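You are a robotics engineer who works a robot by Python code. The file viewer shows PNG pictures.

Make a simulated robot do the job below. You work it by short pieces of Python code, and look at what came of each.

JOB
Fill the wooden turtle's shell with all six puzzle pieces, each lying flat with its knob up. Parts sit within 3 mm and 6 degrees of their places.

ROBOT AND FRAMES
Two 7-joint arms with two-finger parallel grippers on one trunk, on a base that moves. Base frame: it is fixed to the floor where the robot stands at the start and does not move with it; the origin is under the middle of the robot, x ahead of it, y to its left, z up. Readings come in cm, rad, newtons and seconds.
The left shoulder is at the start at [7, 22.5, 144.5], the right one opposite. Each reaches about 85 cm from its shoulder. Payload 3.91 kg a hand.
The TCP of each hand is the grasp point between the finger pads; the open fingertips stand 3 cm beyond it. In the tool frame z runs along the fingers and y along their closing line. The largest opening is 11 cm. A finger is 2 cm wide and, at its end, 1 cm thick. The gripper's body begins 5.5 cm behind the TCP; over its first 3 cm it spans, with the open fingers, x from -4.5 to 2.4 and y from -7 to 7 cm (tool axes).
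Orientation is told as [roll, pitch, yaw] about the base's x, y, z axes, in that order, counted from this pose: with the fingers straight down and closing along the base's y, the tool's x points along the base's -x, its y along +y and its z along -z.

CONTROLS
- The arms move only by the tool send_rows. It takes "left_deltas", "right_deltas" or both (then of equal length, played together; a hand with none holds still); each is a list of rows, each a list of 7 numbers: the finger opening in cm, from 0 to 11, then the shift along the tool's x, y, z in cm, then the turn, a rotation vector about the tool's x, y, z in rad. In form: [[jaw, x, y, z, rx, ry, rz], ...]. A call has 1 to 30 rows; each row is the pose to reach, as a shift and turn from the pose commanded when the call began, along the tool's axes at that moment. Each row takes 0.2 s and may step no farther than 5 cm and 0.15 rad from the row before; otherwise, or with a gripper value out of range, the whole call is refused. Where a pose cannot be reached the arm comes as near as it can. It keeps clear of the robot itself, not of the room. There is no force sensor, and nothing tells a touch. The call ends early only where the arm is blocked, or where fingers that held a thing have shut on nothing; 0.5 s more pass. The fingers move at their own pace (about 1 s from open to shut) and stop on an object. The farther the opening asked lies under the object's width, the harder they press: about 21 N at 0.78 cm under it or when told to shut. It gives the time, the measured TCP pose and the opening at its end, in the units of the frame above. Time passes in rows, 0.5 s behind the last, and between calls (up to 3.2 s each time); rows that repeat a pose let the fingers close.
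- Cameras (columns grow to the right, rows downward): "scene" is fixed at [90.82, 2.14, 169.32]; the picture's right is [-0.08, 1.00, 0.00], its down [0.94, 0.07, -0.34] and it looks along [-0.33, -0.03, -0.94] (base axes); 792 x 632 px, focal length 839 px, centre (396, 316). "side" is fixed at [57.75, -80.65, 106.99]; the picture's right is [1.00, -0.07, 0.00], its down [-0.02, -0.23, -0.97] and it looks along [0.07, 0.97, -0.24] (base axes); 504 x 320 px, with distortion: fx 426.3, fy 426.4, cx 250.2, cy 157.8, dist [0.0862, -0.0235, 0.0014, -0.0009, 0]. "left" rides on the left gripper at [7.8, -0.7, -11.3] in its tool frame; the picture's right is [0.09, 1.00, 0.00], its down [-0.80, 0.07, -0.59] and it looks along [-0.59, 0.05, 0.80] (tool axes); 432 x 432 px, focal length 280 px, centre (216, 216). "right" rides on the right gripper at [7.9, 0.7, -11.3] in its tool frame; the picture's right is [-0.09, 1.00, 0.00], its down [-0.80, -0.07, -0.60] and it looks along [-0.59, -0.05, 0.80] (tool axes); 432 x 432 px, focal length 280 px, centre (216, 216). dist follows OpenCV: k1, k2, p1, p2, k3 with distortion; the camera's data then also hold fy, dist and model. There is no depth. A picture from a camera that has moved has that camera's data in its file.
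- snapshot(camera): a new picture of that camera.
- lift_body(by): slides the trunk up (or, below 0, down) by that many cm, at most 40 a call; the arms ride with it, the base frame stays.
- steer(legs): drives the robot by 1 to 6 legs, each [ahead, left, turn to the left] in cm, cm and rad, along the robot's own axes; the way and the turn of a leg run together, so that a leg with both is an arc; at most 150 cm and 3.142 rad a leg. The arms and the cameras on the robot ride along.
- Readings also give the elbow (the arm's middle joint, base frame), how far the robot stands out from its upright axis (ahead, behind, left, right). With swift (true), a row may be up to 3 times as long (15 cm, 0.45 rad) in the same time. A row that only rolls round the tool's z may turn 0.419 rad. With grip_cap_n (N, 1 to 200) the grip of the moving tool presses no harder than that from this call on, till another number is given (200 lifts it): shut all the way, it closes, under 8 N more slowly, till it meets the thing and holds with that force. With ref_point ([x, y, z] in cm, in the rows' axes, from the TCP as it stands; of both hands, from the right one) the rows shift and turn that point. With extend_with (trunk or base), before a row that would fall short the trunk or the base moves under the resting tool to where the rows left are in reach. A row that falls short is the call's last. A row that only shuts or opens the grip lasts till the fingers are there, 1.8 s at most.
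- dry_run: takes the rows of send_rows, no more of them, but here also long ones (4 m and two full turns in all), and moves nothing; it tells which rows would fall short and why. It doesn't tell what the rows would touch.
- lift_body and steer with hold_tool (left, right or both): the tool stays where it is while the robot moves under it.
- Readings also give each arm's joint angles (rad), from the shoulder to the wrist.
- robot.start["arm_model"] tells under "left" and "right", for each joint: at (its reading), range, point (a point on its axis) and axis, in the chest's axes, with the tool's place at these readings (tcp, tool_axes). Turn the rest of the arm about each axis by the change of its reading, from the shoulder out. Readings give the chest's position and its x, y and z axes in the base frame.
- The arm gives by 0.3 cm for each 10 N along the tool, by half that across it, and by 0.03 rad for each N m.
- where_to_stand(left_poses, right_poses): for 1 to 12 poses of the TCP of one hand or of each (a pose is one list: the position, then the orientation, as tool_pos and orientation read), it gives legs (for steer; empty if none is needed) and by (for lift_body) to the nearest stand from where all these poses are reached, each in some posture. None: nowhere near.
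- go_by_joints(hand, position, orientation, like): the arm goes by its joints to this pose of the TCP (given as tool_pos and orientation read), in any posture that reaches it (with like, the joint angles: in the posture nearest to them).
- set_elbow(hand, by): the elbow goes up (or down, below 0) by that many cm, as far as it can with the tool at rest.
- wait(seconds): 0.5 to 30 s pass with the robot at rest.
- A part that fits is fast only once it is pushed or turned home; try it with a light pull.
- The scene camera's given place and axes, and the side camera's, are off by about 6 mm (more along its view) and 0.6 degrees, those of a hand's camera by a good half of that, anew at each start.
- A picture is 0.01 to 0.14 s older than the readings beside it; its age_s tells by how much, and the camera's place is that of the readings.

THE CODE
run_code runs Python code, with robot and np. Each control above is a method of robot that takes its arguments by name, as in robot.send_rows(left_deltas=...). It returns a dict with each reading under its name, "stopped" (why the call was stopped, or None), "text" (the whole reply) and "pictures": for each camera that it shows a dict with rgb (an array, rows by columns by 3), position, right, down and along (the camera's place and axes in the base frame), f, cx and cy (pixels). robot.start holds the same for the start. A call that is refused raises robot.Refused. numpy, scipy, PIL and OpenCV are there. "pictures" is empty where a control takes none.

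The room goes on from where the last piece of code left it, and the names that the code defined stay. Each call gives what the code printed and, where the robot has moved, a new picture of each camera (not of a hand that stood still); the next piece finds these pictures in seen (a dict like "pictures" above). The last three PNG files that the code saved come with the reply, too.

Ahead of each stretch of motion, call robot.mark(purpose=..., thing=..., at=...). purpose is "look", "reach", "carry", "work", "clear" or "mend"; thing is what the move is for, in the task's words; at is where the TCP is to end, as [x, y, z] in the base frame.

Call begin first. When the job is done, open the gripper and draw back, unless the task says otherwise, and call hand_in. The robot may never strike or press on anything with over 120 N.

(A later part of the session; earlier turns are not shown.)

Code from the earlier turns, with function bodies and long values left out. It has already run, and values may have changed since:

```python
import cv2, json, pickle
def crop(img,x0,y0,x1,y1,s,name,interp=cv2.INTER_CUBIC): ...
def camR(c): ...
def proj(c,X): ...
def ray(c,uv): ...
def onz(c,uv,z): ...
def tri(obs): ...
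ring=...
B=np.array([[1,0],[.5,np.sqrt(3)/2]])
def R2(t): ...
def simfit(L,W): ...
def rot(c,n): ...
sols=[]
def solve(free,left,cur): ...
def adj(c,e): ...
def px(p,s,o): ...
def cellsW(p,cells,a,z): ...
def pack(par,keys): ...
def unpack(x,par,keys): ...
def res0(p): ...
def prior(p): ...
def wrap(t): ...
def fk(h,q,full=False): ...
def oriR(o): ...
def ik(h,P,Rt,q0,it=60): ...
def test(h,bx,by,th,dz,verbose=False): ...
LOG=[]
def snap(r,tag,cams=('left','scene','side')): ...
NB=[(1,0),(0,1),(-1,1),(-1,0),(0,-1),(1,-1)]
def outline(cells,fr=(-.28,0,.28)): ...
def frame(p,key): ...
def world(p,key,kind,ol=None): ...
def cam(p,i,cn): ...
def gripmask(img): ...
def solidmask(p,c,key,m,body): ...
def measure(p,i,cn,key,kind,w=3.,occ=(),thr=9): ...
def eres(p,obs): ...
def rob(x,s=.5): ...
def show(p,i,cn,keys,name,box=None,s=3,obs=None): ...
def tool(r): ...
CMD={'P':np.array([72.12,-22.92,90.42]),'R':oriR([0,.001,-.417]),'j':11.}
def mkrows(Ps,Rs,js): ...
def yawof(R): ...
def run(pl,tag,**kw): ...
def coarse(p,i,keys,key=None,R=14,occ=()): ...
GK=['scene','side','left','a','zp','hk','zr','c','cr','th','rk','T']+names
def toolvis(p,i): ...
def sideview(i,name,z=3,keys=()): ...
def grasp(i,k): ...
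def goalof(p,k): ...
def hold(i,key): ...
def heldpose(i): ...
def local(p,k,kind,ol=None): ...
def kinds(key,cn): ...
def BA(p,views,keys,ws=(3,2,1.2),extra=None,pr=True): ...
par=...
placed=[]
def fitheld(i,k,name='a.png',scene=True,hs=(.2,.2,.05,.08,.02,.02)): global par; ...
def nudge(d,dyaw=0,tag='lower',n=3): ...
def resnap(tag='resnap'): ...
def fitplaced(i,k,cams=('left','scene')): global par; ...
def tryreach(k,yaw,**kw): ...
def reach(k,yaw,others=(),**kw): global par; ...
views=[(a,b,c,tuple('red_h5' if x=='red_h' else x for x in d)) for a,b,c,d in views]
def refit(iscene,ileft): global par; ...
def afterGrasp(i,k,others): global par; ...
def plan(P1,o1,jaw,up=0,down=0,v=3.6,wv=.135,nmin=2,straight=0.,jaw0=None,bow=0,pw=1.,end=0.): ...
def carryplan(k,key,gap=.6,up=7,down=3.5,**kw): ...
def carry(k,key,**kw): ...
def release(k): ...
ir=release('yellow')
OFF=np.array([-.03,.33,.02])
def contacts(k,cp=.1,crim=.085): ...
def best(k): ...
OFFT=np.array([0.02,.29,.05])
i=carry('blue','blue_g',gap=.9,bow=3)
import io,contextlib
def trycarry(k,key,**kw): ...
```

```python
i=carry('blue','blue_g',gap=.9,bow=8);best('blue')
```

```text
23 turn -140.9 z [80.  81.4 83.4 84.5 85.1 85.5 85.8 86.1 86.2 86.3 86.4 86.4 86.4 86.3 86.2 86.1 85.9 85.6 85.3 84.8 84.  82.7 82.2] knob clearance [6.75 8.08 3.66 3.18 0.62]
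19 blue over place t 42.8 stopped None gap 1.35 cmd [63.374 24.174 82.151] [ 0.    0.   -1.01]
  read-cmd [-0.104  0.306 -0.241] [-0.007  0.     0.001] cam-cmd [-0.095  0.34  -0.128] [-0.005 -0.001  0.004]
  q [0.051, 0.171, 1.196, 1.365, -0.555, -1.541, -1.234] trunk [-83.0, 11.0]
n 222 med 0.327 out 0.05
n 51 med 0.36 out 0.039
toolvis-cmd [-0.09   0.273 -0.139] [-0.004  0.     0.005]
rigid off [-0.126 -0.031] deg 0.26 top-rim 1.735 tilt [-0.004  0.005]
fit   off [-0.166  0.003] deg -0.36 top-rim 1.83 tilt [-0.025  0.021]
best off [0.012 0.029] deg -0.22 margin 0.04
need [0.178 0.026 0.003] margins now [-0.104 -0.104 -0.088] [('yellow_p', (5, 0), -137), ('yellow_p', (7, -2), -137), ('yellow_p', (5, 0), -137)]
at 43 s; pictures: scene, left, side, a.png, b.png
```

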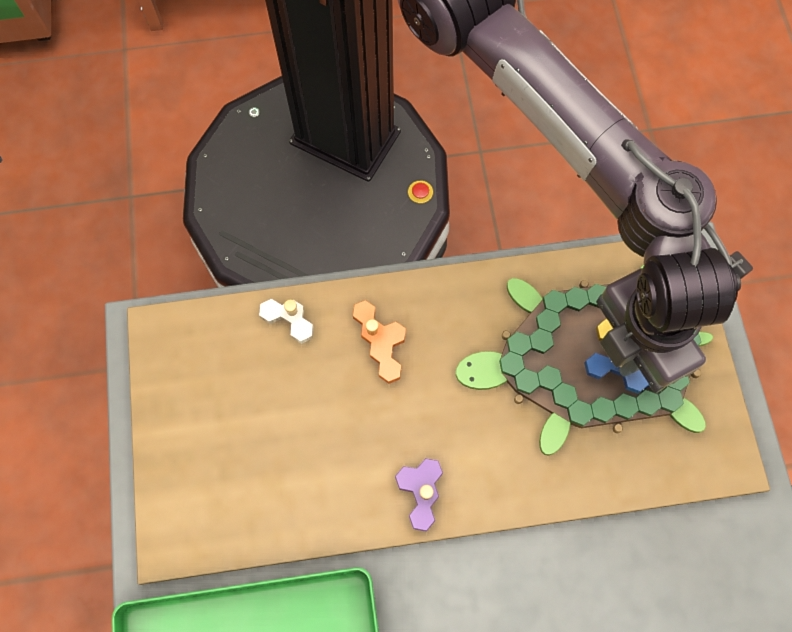

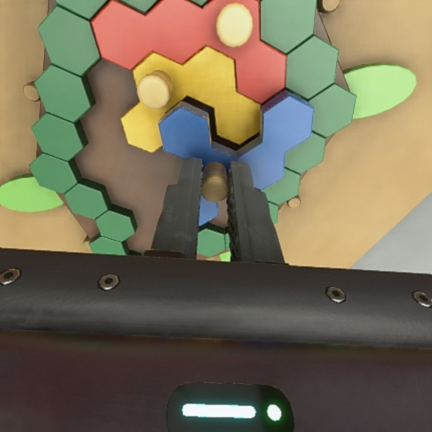

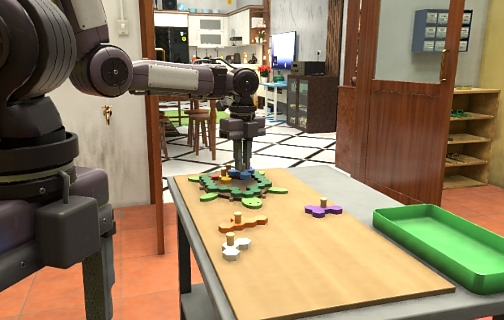

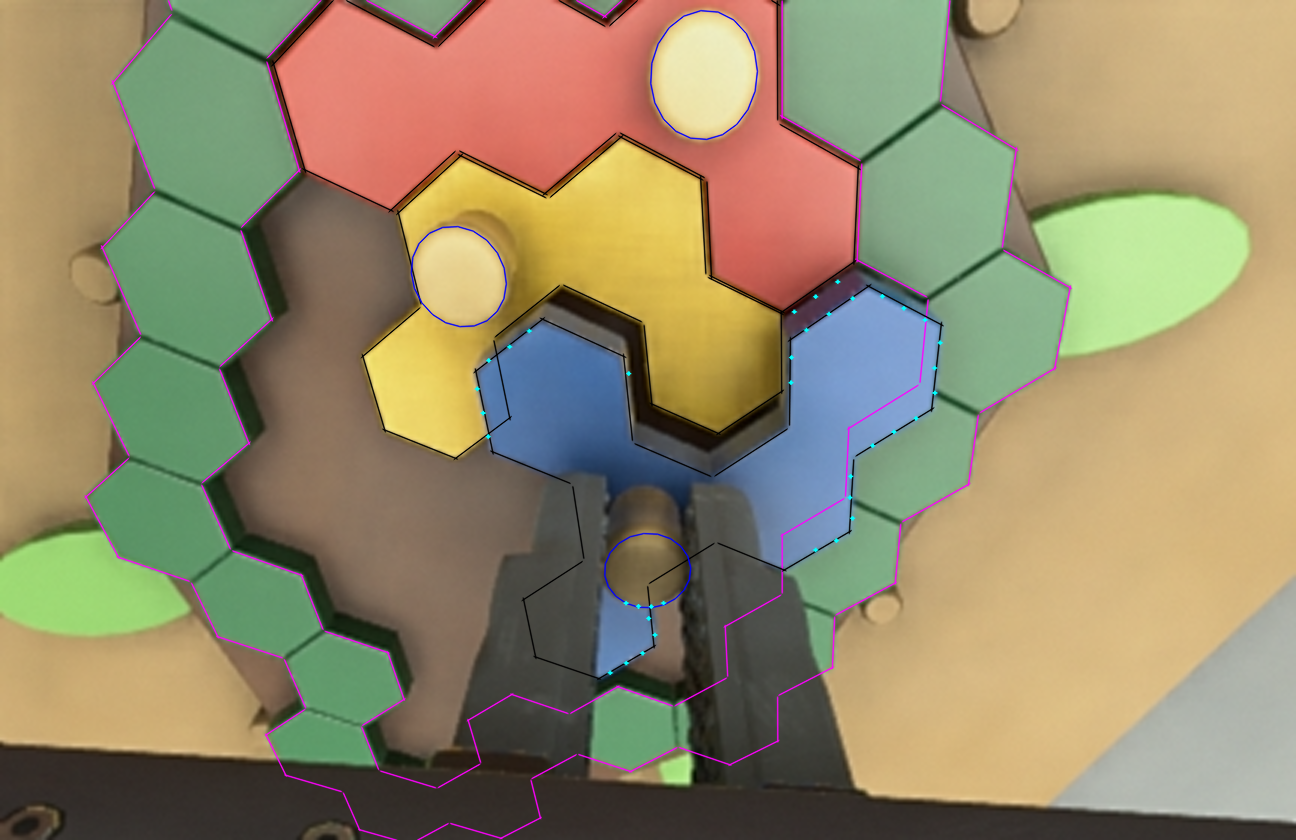

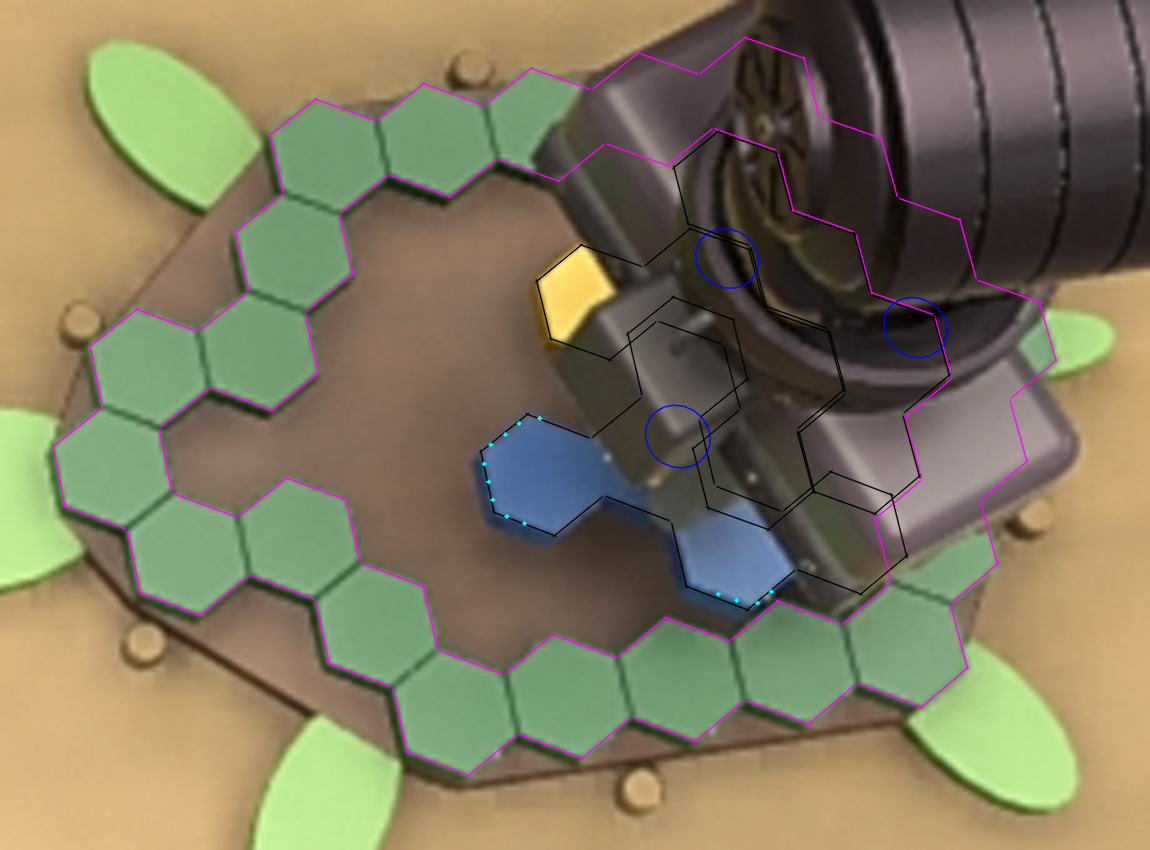

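```python
FM=np.zeros((432,432),np.uint8)
for poly in ([(543,485),(563,470),(608,474),(605,560),(597,780),(425,760),(455,745),(497,555),(533,550)],[(690,482),(735,485),(755,510),(765,570),(798,575),(856,790),(690,790),(680,580)]):
    cv2.fillPoly(FM,[np.round(np.array(poly)/3).astype(np.int32)],1)
FM=cv2.dilate(FM,np.ones((7,7),np.uint8));cv2.fillPoly(FM,[np.array([[0,243],[432,268],[432,432],[0,432]])],1)
def setmask(i):
    if LOG[i]['r']['left_finger_gap']<1.6: LOG[i]['mleft']=FM
for j in range(len(LOG)): setmask(j)
V=views[:]
V=[v for v in V if v[0] not in (11,17)]+[(11,'left',['yellow','blue'],()),(17,'left',['blue','white','orange'],()),(18,'left',['blue_g','white','orange'],()),(12,'left',['yellow_g','blue'],()),
   (16,'left',['T','red_p','yellow_p'],()),(17,'scene',['T','red_p','yellow_p'],()),(19,'left',['T','red_p','yellow_p'],('blue_h',))]
def kinds(key,cn):
    if key[0]=='T': return ('top',)
    if key.endswith('_p'): return ('top','knob')
    return ('top','bot') if cn=='side' else ('top','knob','bot')
ex=lambda q:np.concatenate([(q[k][3:]-[q['zr'][0]+.18,0,0])/[.05,.001,.001] for k in placed])
ks=GK+['T_0','blue_g','yellow_g']+placed+['n%d'%j for j in (0,1,2,3,5,11,12,16,17,18,19)]
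p1,obs=BA(par,V,ks,ws=(1.3,1),extra=ex)
for o,r_ in zip(obs,eres(p1,obs)):
    if o['kind']=='top' and o['i']>2: print(o['i'],o['cn'],o['key'],len(r_),np.median(r_).round(2),np.median(np.abs(r_)).round(2),end=' | ')
crop(LOG[19]['left']['rgb'],80,0,340,200,5,'a.png')
```

```text
scene [-0.191  0.439 -0.551 -0.005 -0.007 -0.001] +- [0.125 0.168 0.234 0.002 0.001 0.001]
side [ 0.15  -0.248  0.095  0.006 -0.002 -0.002] +- [0.139 0.224 0.144 0.001 0.002 0.001]
left [-0.046  0.208  0.771  0.     0.006  0.001] +- [0.047 0.137 0.185 0.001 0.001 0.001]
a [2.597] +- [0.004]
zp [76.33] +- [0.227]
hk [1.947] +- [0.007]
zr [77.068] +- [0.228]
c [0.07] +- [0.001]
cr [0.058] +- [0.002]
th [1.025] +- [0.006]
rk [0.719] +- [0.002]
T [63.885 12.604  1.798] +- [0.049 0.048 0.001]
white [ 59.204 -13.458  -1.537] +- [0.05  0.051 0.004]
orange [60.9   -3.767 -2.655] +- [0.048 0.047 0.002]
yellow [ 70.092 -22.117  -2.526] +- [0.053 0.054 0.002]
blue [ 71.67  -10.77   -3.076] +- [0.047 0.048 0.002]
red [ 83.457 -18.8    -1.982] +- [0.056 0.056 0.002]
purple [79.254  3.747  3.036] +- [0.049 0.049 0.005]
T_0 [63.887 12.62   1.791] +- [0.049 0.048 0.001]
blue_g [ 71.618 -10.736  -3.073] +- [0.049 0.051 0.003]
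yellow_g [ 70.112 -22.152  -2.519] +- [0.055 0.056 0.003]
red_p [59.801 30.357  3.893 77.227 -0.     0.   ] +- [0.059 0.06  0.002 0.228 0.001 0.001]
yellow_p [58.474 26.134  4.942 77.245 -0.    -0.   ] +- [0.057 0.057 0.002 0.228 0.001 0.001]
n0 [-0.004 -0.038  0.174  0.     0.001  0.002]
n1 [ 0.014  0.01   0.003 -0.001  0.001 -0.   ]
n2 [-0.152  0.035 -0.028  0.    -0.001 -0.001]
n3 [ 0.058  0.018  0.061 -0.001 -0.003 -0.001]
n5 [ 0.098  0.029 -0.076  0.     0.001 -0.   ]
n11 [-0.019  0.053 -0.12   0.     0.001  0.001]
n12 [-0.01  -0.035 -0.012 -0.     0.002  0.002]
n16 [-0.061 -0.093  0.061  0.002  0.    -0.001]
n17 [ 0.078  0.041 -0.029 -0.    -0.001 -0.001]
n18 [-0.007  0.022  0.033  0.    -0.001  0.   ]
n19 [-0.006  0.    -0.015 -0.     0.001 -0.   ]
n 3556 med 0.183 out 0.024
3 left red 43 0.35 0.36 | 3 left blue 12 0.26 0.47 | 5 left T_0 102 -0.07 0.17 | 11 left yellow 39 -0.08 0.19 | 11 left blue 63 -0.08 0.15 | 17 left blue 53 0.04 0.32 | 17 left white 20 -0.24 0.24 | 17 left orange 33 -0.17 0.2 | 18 left blue_g 45 -0.06 0.3 | 18 left white 14 -0.17 0.28 | 18 left orange 21 -0.11 0.12 | 12 left yellow_g 32 0.02 0.27 | 12 left blue 62 -0.01 0.16 | 16 left T 71 0.19 0.29 | 16 left red_p 23 0.1 0.3 | 16 left yellow_p 31 0.12 0.21 | 17 scene T 264 -0.01 0.15 | 17 scene red_p 49 0.02 0.36 | 17 scene yellow_p 49 -0.09 0.13 | 19 left T 130 -0.13 0.31 | 19 left red_p 38 0.34 0.41 | 19 left yellow_p 40 -0.09 0.24 |
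at 43 s; pictures: a.png
```

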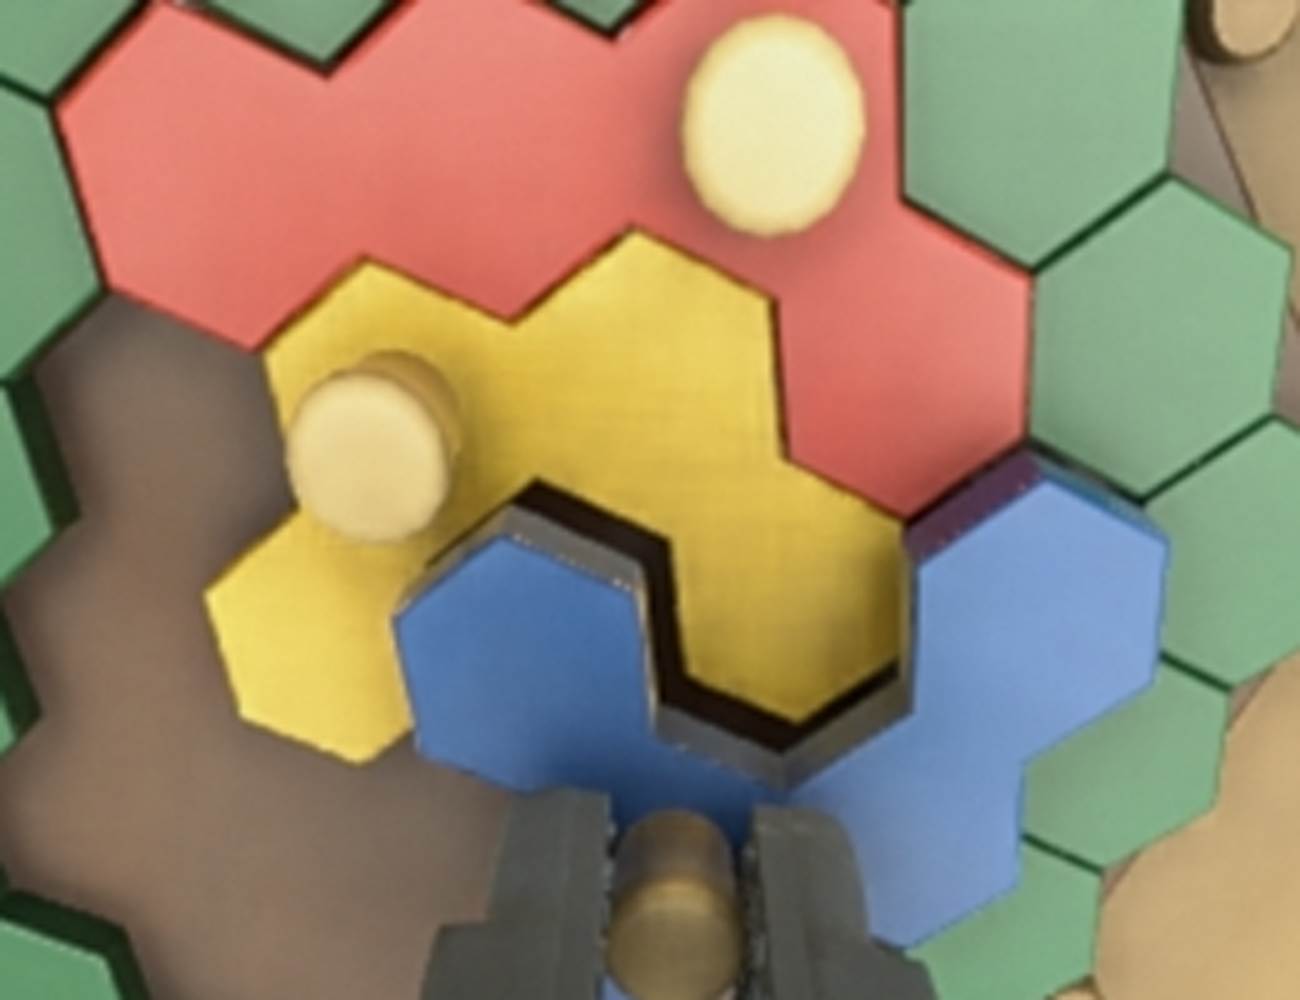

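```python
par=p1;views=V
OFF=OFF+[.05,.03,-.02];OFFT=OFFT+[.05,.03,-.02]
hold(18,'blue_g')
def fitheld(i,k,name='a.png',scene=True,hs=(.1,.1,.03,.02,.003,.003)):
    global par
    setmask(i);key=k+'_h';st=['T']+placed
    coarse(par,i,st,R=9);par[key]=heldpose(i)
    par,obs=BA(par,[(i,'left',st,(key,))],['n%d'%i],ws=(2,1.3,.9),pr=False)
    h0=heldpose(i);g=goalof(par,k);out=[('rigid',h0)]
    for nm,V,s in (('free ',[(i,'left',[key],()),(i,'scene',[key],())],(.2,.2,.05,.08,.03,.03)),('tight',[(i,'left',[key],())],hs)):
        par[key]=h0.copy()
        par,obs2=BA(par,V,[key],ws=(1.5,1.2,.9),extra=lambda q:(q[key]-h0)/s,pr=False);out.append((nm,par[key].copy()))
    P,R=toolvis(par,i);print('toolvis-cmd',P-CMD['P'],yawof(R)-yawof(CMD['R']))
    for nm,h in out: print(nm,'off',h[:2]-g[:2],'deg',np.degrees(wrap(h[2]-g[2])).round(2),'top-rim',(h[3]-par['zr'][0]).round(3),'tilt',h[4:])
    show(par,i,'left',st+[key],name,obs=obs2);show(par,i,'scene',st+[key],'b.png',box=(490,270,720,440),s=4,obs=obs2)
    crop(LOG[i]['left']['rgb'],86,40,346,250,5,'c.png')
    return best(k)
fitheld(19,'blue')
for k in placed: g=goalof(par,k[:-2]);print(k,par[k][:2]-g[:2],np.degrees(wrap(par[k][2]-g[2])).round(2),(par[k][3]-par['zr']))
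```

```text
in tool [-0.036  0.008  3.212] [100.834  -0.107  -0.079]
n 248 med 0.313 out 0.028
n 80 med 0.279 out 0.1
n 65 med 0.356 out 0.062
toolvis-cmd [-0.09   0.349 -0.108] [-0.005 -0.001  0.004]
rigid off [-0.143 -0.01 ] deg 0.22 top-rim 1.764 tilt [-0.006  0.003]
free  off [-0.181  0.02 ] deg 0.2 top-rim 1.827 tilt [-0.008  0.005]
tight off [-0.16  -0.006] deg 0.25 top-rim 1.761 tilt [-0.005  0.004]
best off [0.01  0.028] deg -0.22 margin 0.044
need [ 0.17   0.034 -0.008] margins now [-0.119 -0.119 -0.116] [('yellow_p', (7, -2), -137), ('yellow_p', (5, 0), -137), ('yellow_p', (5, 0), -137)]
red_p [0.012 0.042] 0.02 [0.16]
yellow_p [-0.002  0.12 ] 0.14 [0.177]
at 43 s; pictures: a.png, b.png, c.png
```

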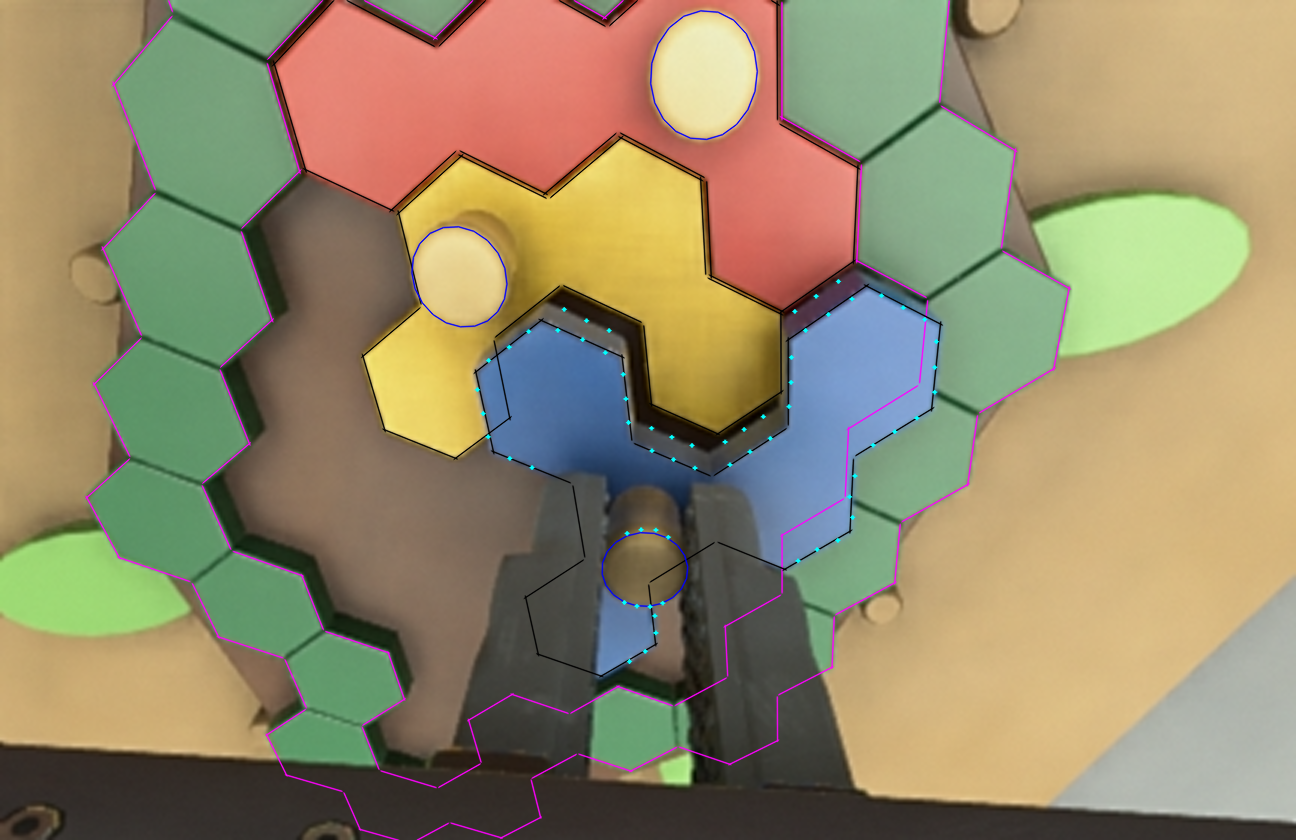

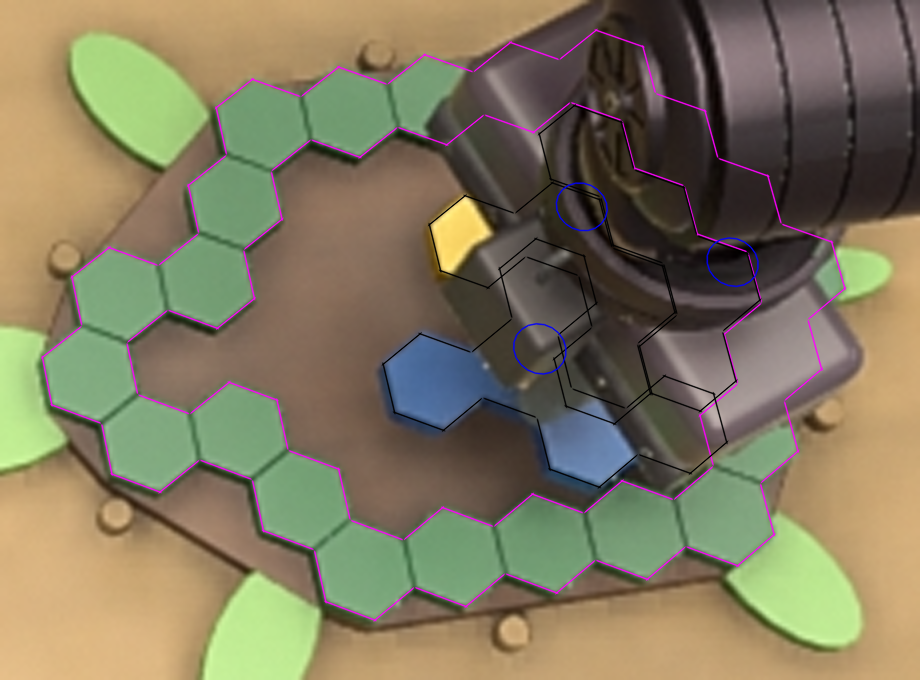

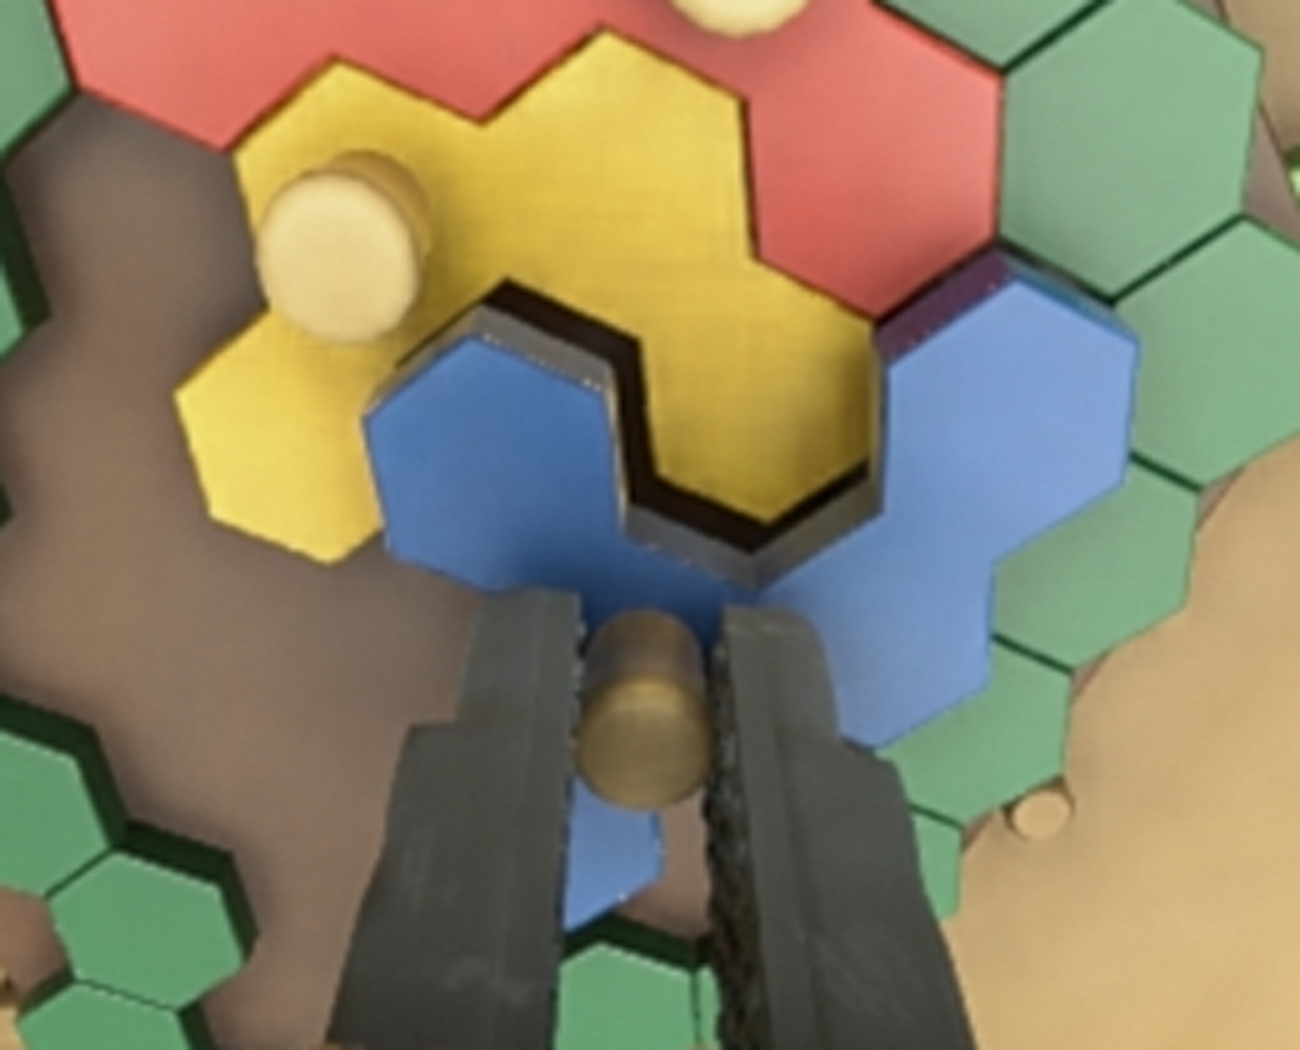

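```python
hold(19,'blue_h')
i=nudge([.16,.025,-.45],dyaw=-.005,n=2)
fitheld(i,'blue')
```

```text
in tool [-0.023 -0.004  3.214] [100.86   -0.081  -0.077]
20 lower t 43.8 stopped None gap 1.35 cmd [63.534 24.199 81.701] [ 0.     0.    -1.015]
  read-cmd [-0.044  0.281  0.069] [ 0.    -0.003  0.001] cam-cmd [-0.132  0.434  0.111] [-0.001 -0.004  0.   ]
  q [0.047, 0.175, 1.19, 1.351, -0.557, -1.522, -1.237] trunk [-83.0, 11.0]
n 244 med 0.324 out 0.041
n 80 med 0.376 out 0.088
n 66 med 0.371 out 0.061
toolvis-cmd [-0.055  0.329 -0.021] [ 0.001 -0.005  0.002]
rigid off [ 0.057 -0.002] deg -0.19 top-rim 1.399 tilt [-0.005 -0.003]
free  off [0.039 0.016] deg -0.75 top-rim 1.446 tilt [-0.018  0.009]
tight off [ 0.044 -0.011] deg -0.38 top-rim 1.395 tilt [-0.006 -0.002]
best off [0.01  0.028] deg -0.22 margin 0.044
need [-0.035  0.039  0.003] margins now [0.005 0.014 0.019] [('T', (7, -2), -17), ('T', (7, -2), -17), ('T', (6, -2), -17)]
at 44 s; pictures: scene, left, side, a.png, b.png, c.png
```

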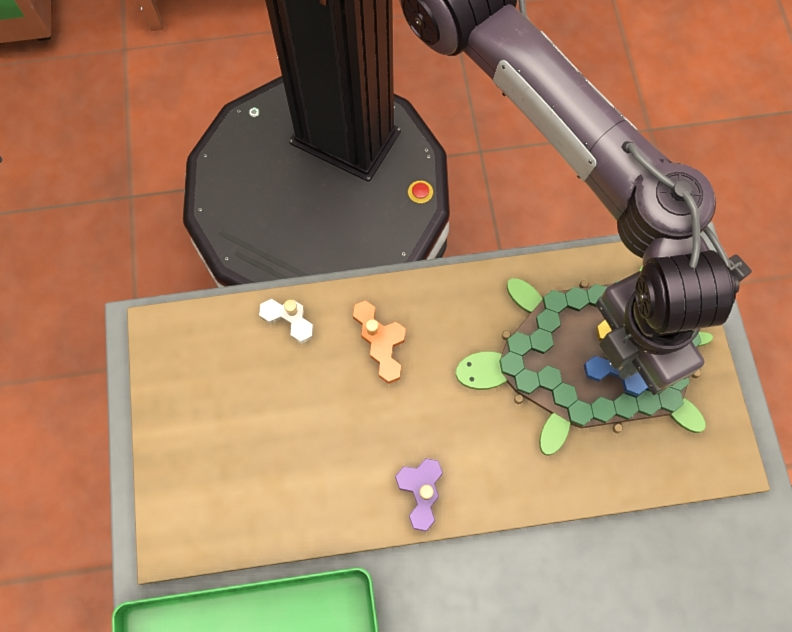

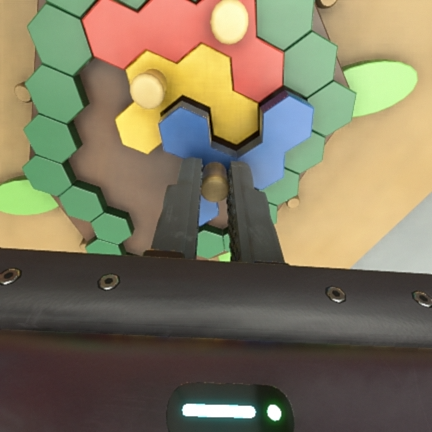

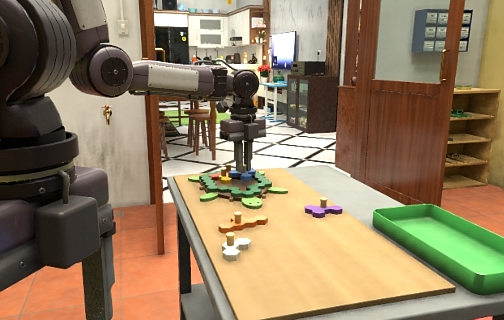

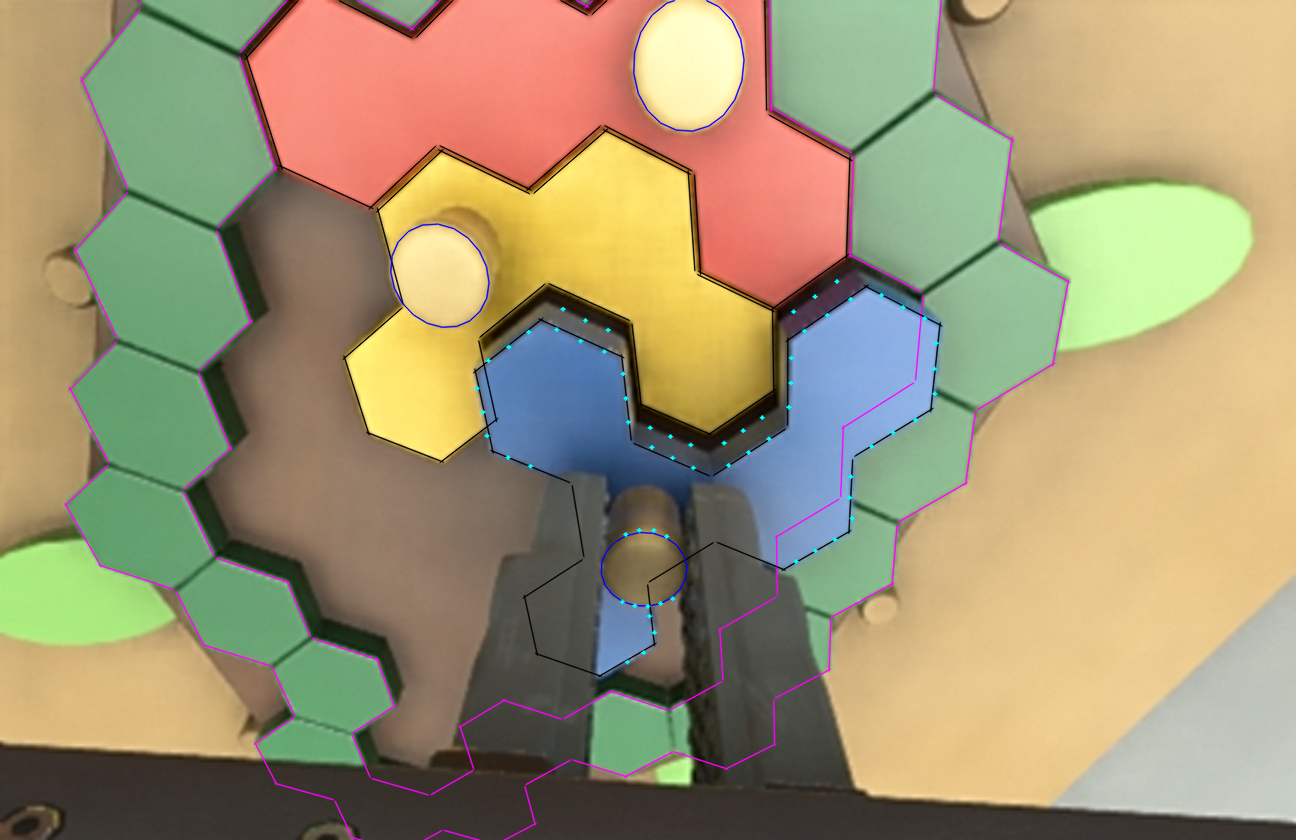

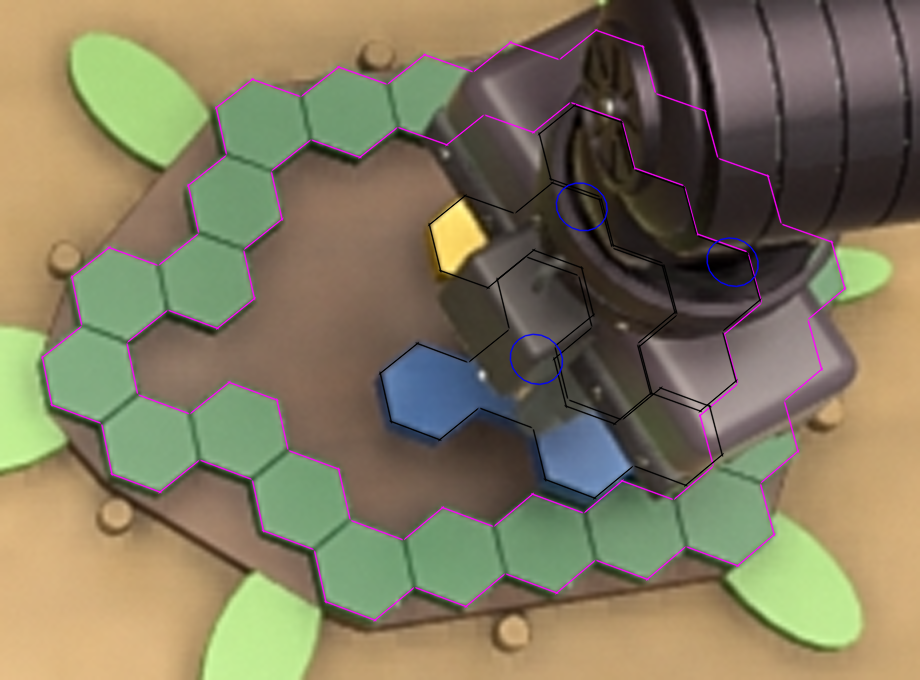

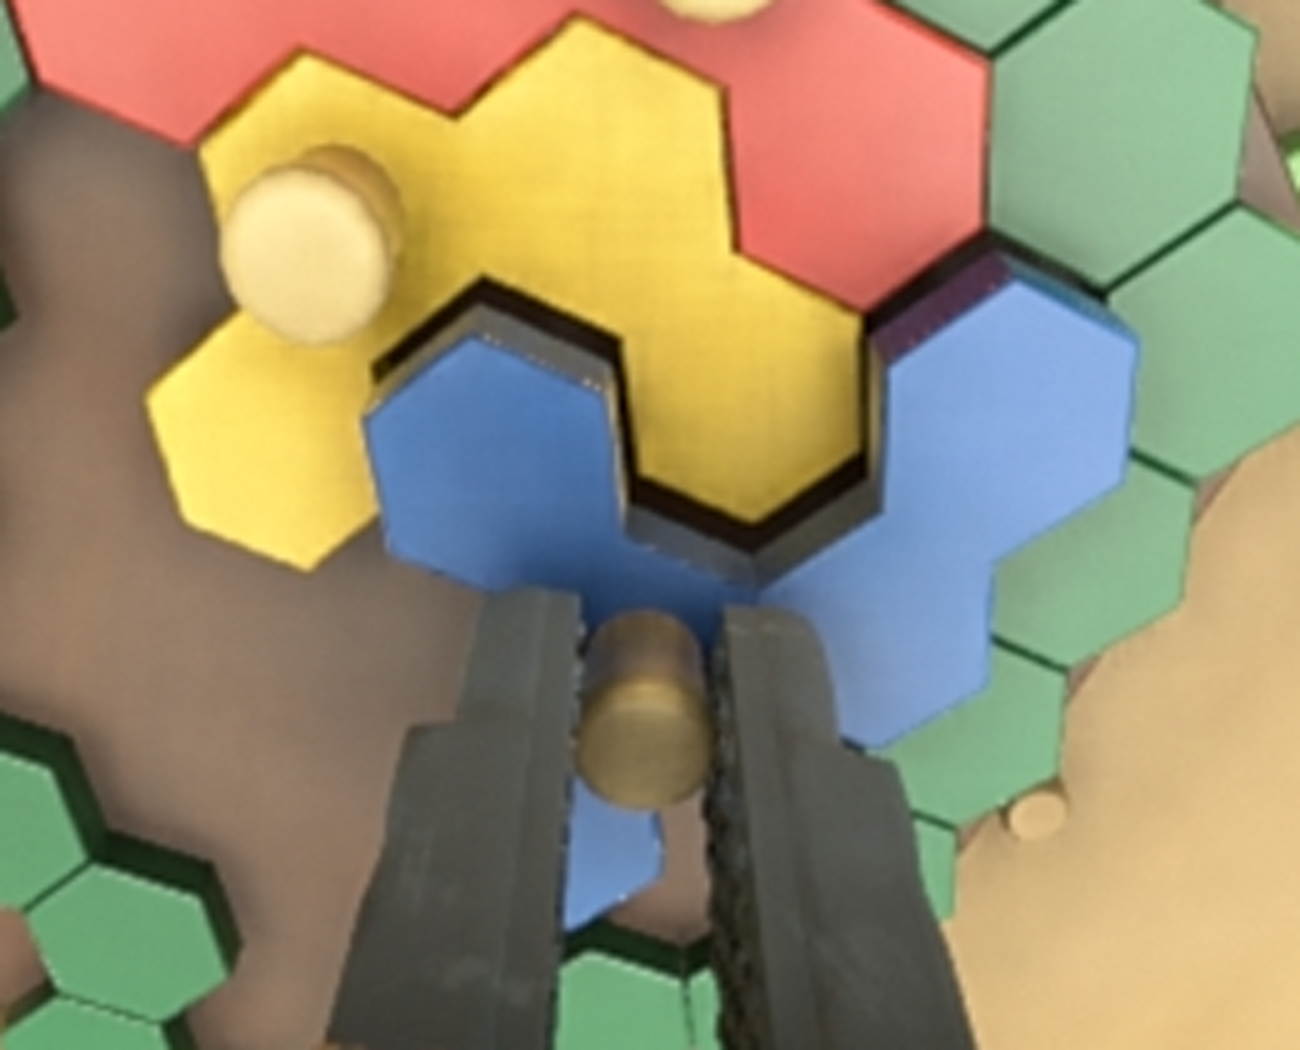

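```python
i=nudge([-.035,.035,-.55],n=3)
fitheld(i,'blue')
```

```text
21 lower t 44.8 stopped None gap 1.35 cmd [63.499 24.234 81.151] [ 0.     0.    -1.015]
  read-cmd [-0.059  0.346  0.059] [ 0.    -0.003  0.001] cam-cmd [-0.08   0.367 -0.019] [ 0.    -0.004 -0.001]
  q [0.044, 0.182, 1.182, 1.332, -0.552, -1.506, -1.236] trunk [-83.0, 11.0]
n 227 med 0.324 out 0.044
n 80 med 0.317 out 0.038
n 65 med 0.341 out 0.062
toolvis-cmd [0.015 0.319 0.007] [ 0.001 -0.006  0.001]
rigid off [0.094 0.02 ] deg -0.24 top-rim 0.876 tilt [-0.006 -0.004]
free  off [0.07  0.023] deg -0.79 top-rim 0.916 tilt [-0.019  0.003]
tight off [0.088 0.012] deg -0.44 top-rim 0.869 tilt [-0.007 -0.004]
best off [0.01  0.028] deg -0.22 margin 0.044
need [-0.079  0.016  0.004] margins now [-0.036 -0.025 -0.019] [('T', (7, -2), -17), ('T', (7, -2), -17), ('T', (6, -2), -17)]
at 45 s; pictures: scene, left, side, a.png, b.png, c.png
```

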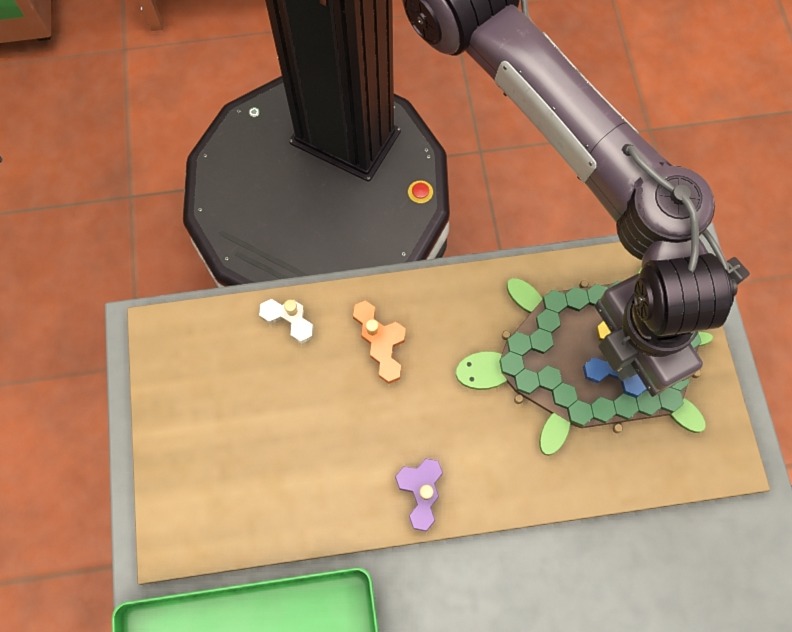

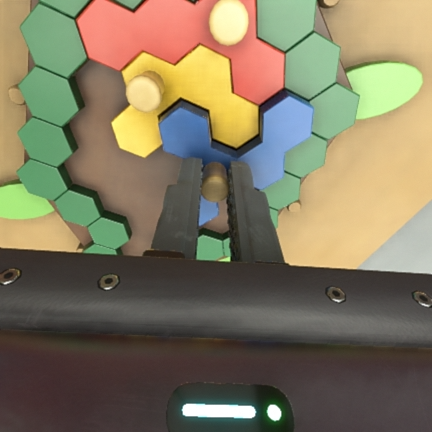

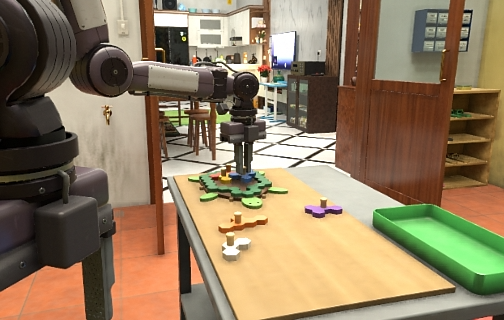

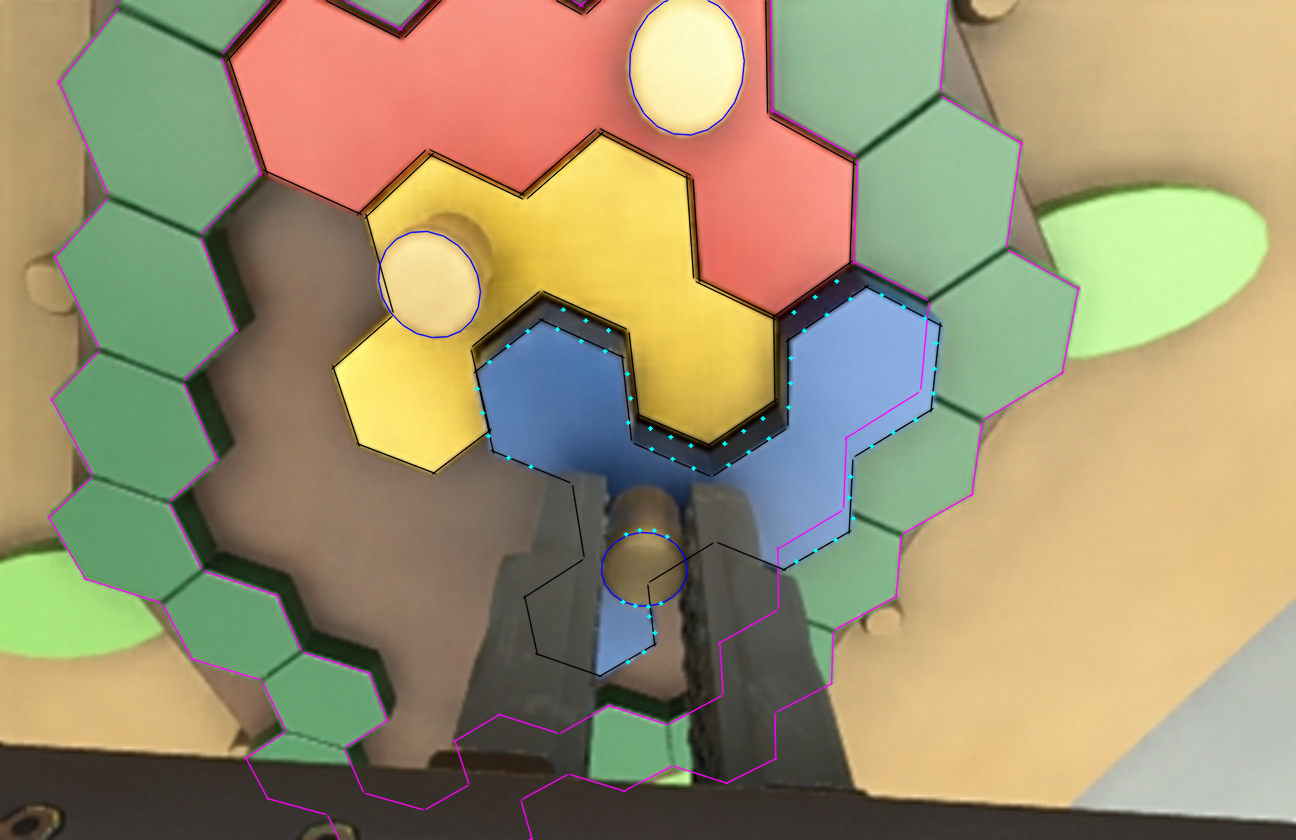

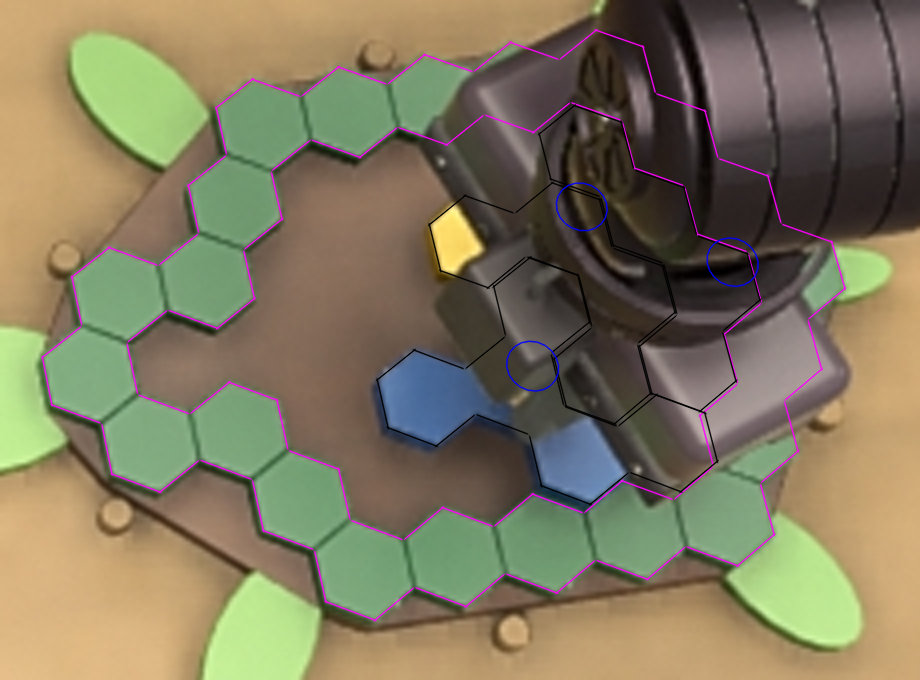

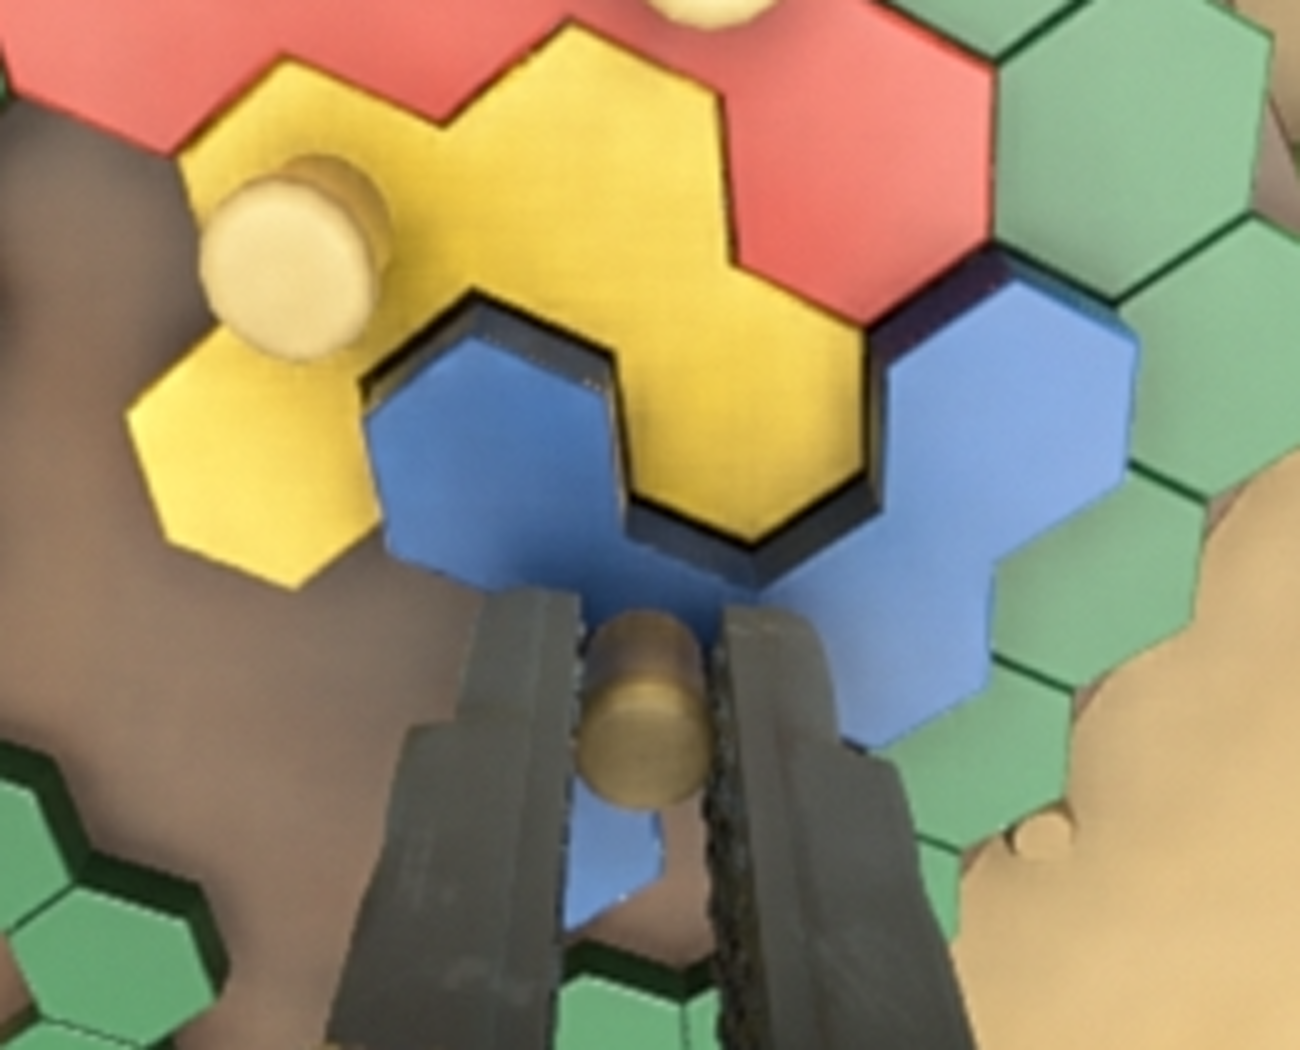

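```python
i=nudge([-.08,.02,-.66],dyaw=.002,n=4)
fitheld(i,'blue')
```

```text
22 lower t 45.9 stopped None gap 1.35 cmd [63.419 24.254 80.491] [ 0.     0.    -1.013]
  read-cmd [0.001 0.166 0.289] [ 0.    -0.005 -0.001] cam-cmd [-0.086  0.231  0.169] [ 0.001 -0.004 -0.002]
  q [0.037, 0.185, 1.175, 1.316, -0.546, -1.489, -1.234] trunk [-83.0, 11.0]
n 219 med 0.301 out 0.059
n 84 med 0.446 out 0.131
n 66 med 0.564 out 0.258
toolvis-cmd [0.043 0.165 0.193] [ 0.002 -0.006 -0.004]
rigid off [ 0.044 -0.112] deg -0.4 top-rim 0.402 tilt [-0.006 -0.004]
free  off [-0.001 -0.014] deg -1.1 top-rim 0.425 tilt [0.052 0.023]
tight off [ 0.048 -0.016] deg -1.56 top-rim 0.427 tilt [-0.002 -0.001]
best off [0.01  0.028] deg -0.22 margin 0.044
need [-0.038  0.044  0.023] margins now [-0.108 -0.067 -0.047] [('T', (7, -2), -17), ('T', (7, -2), -17), ('T', (6, -2), -17)]
at 46 s; pictures: scene, left, side, a.png, b.png, c.png
```

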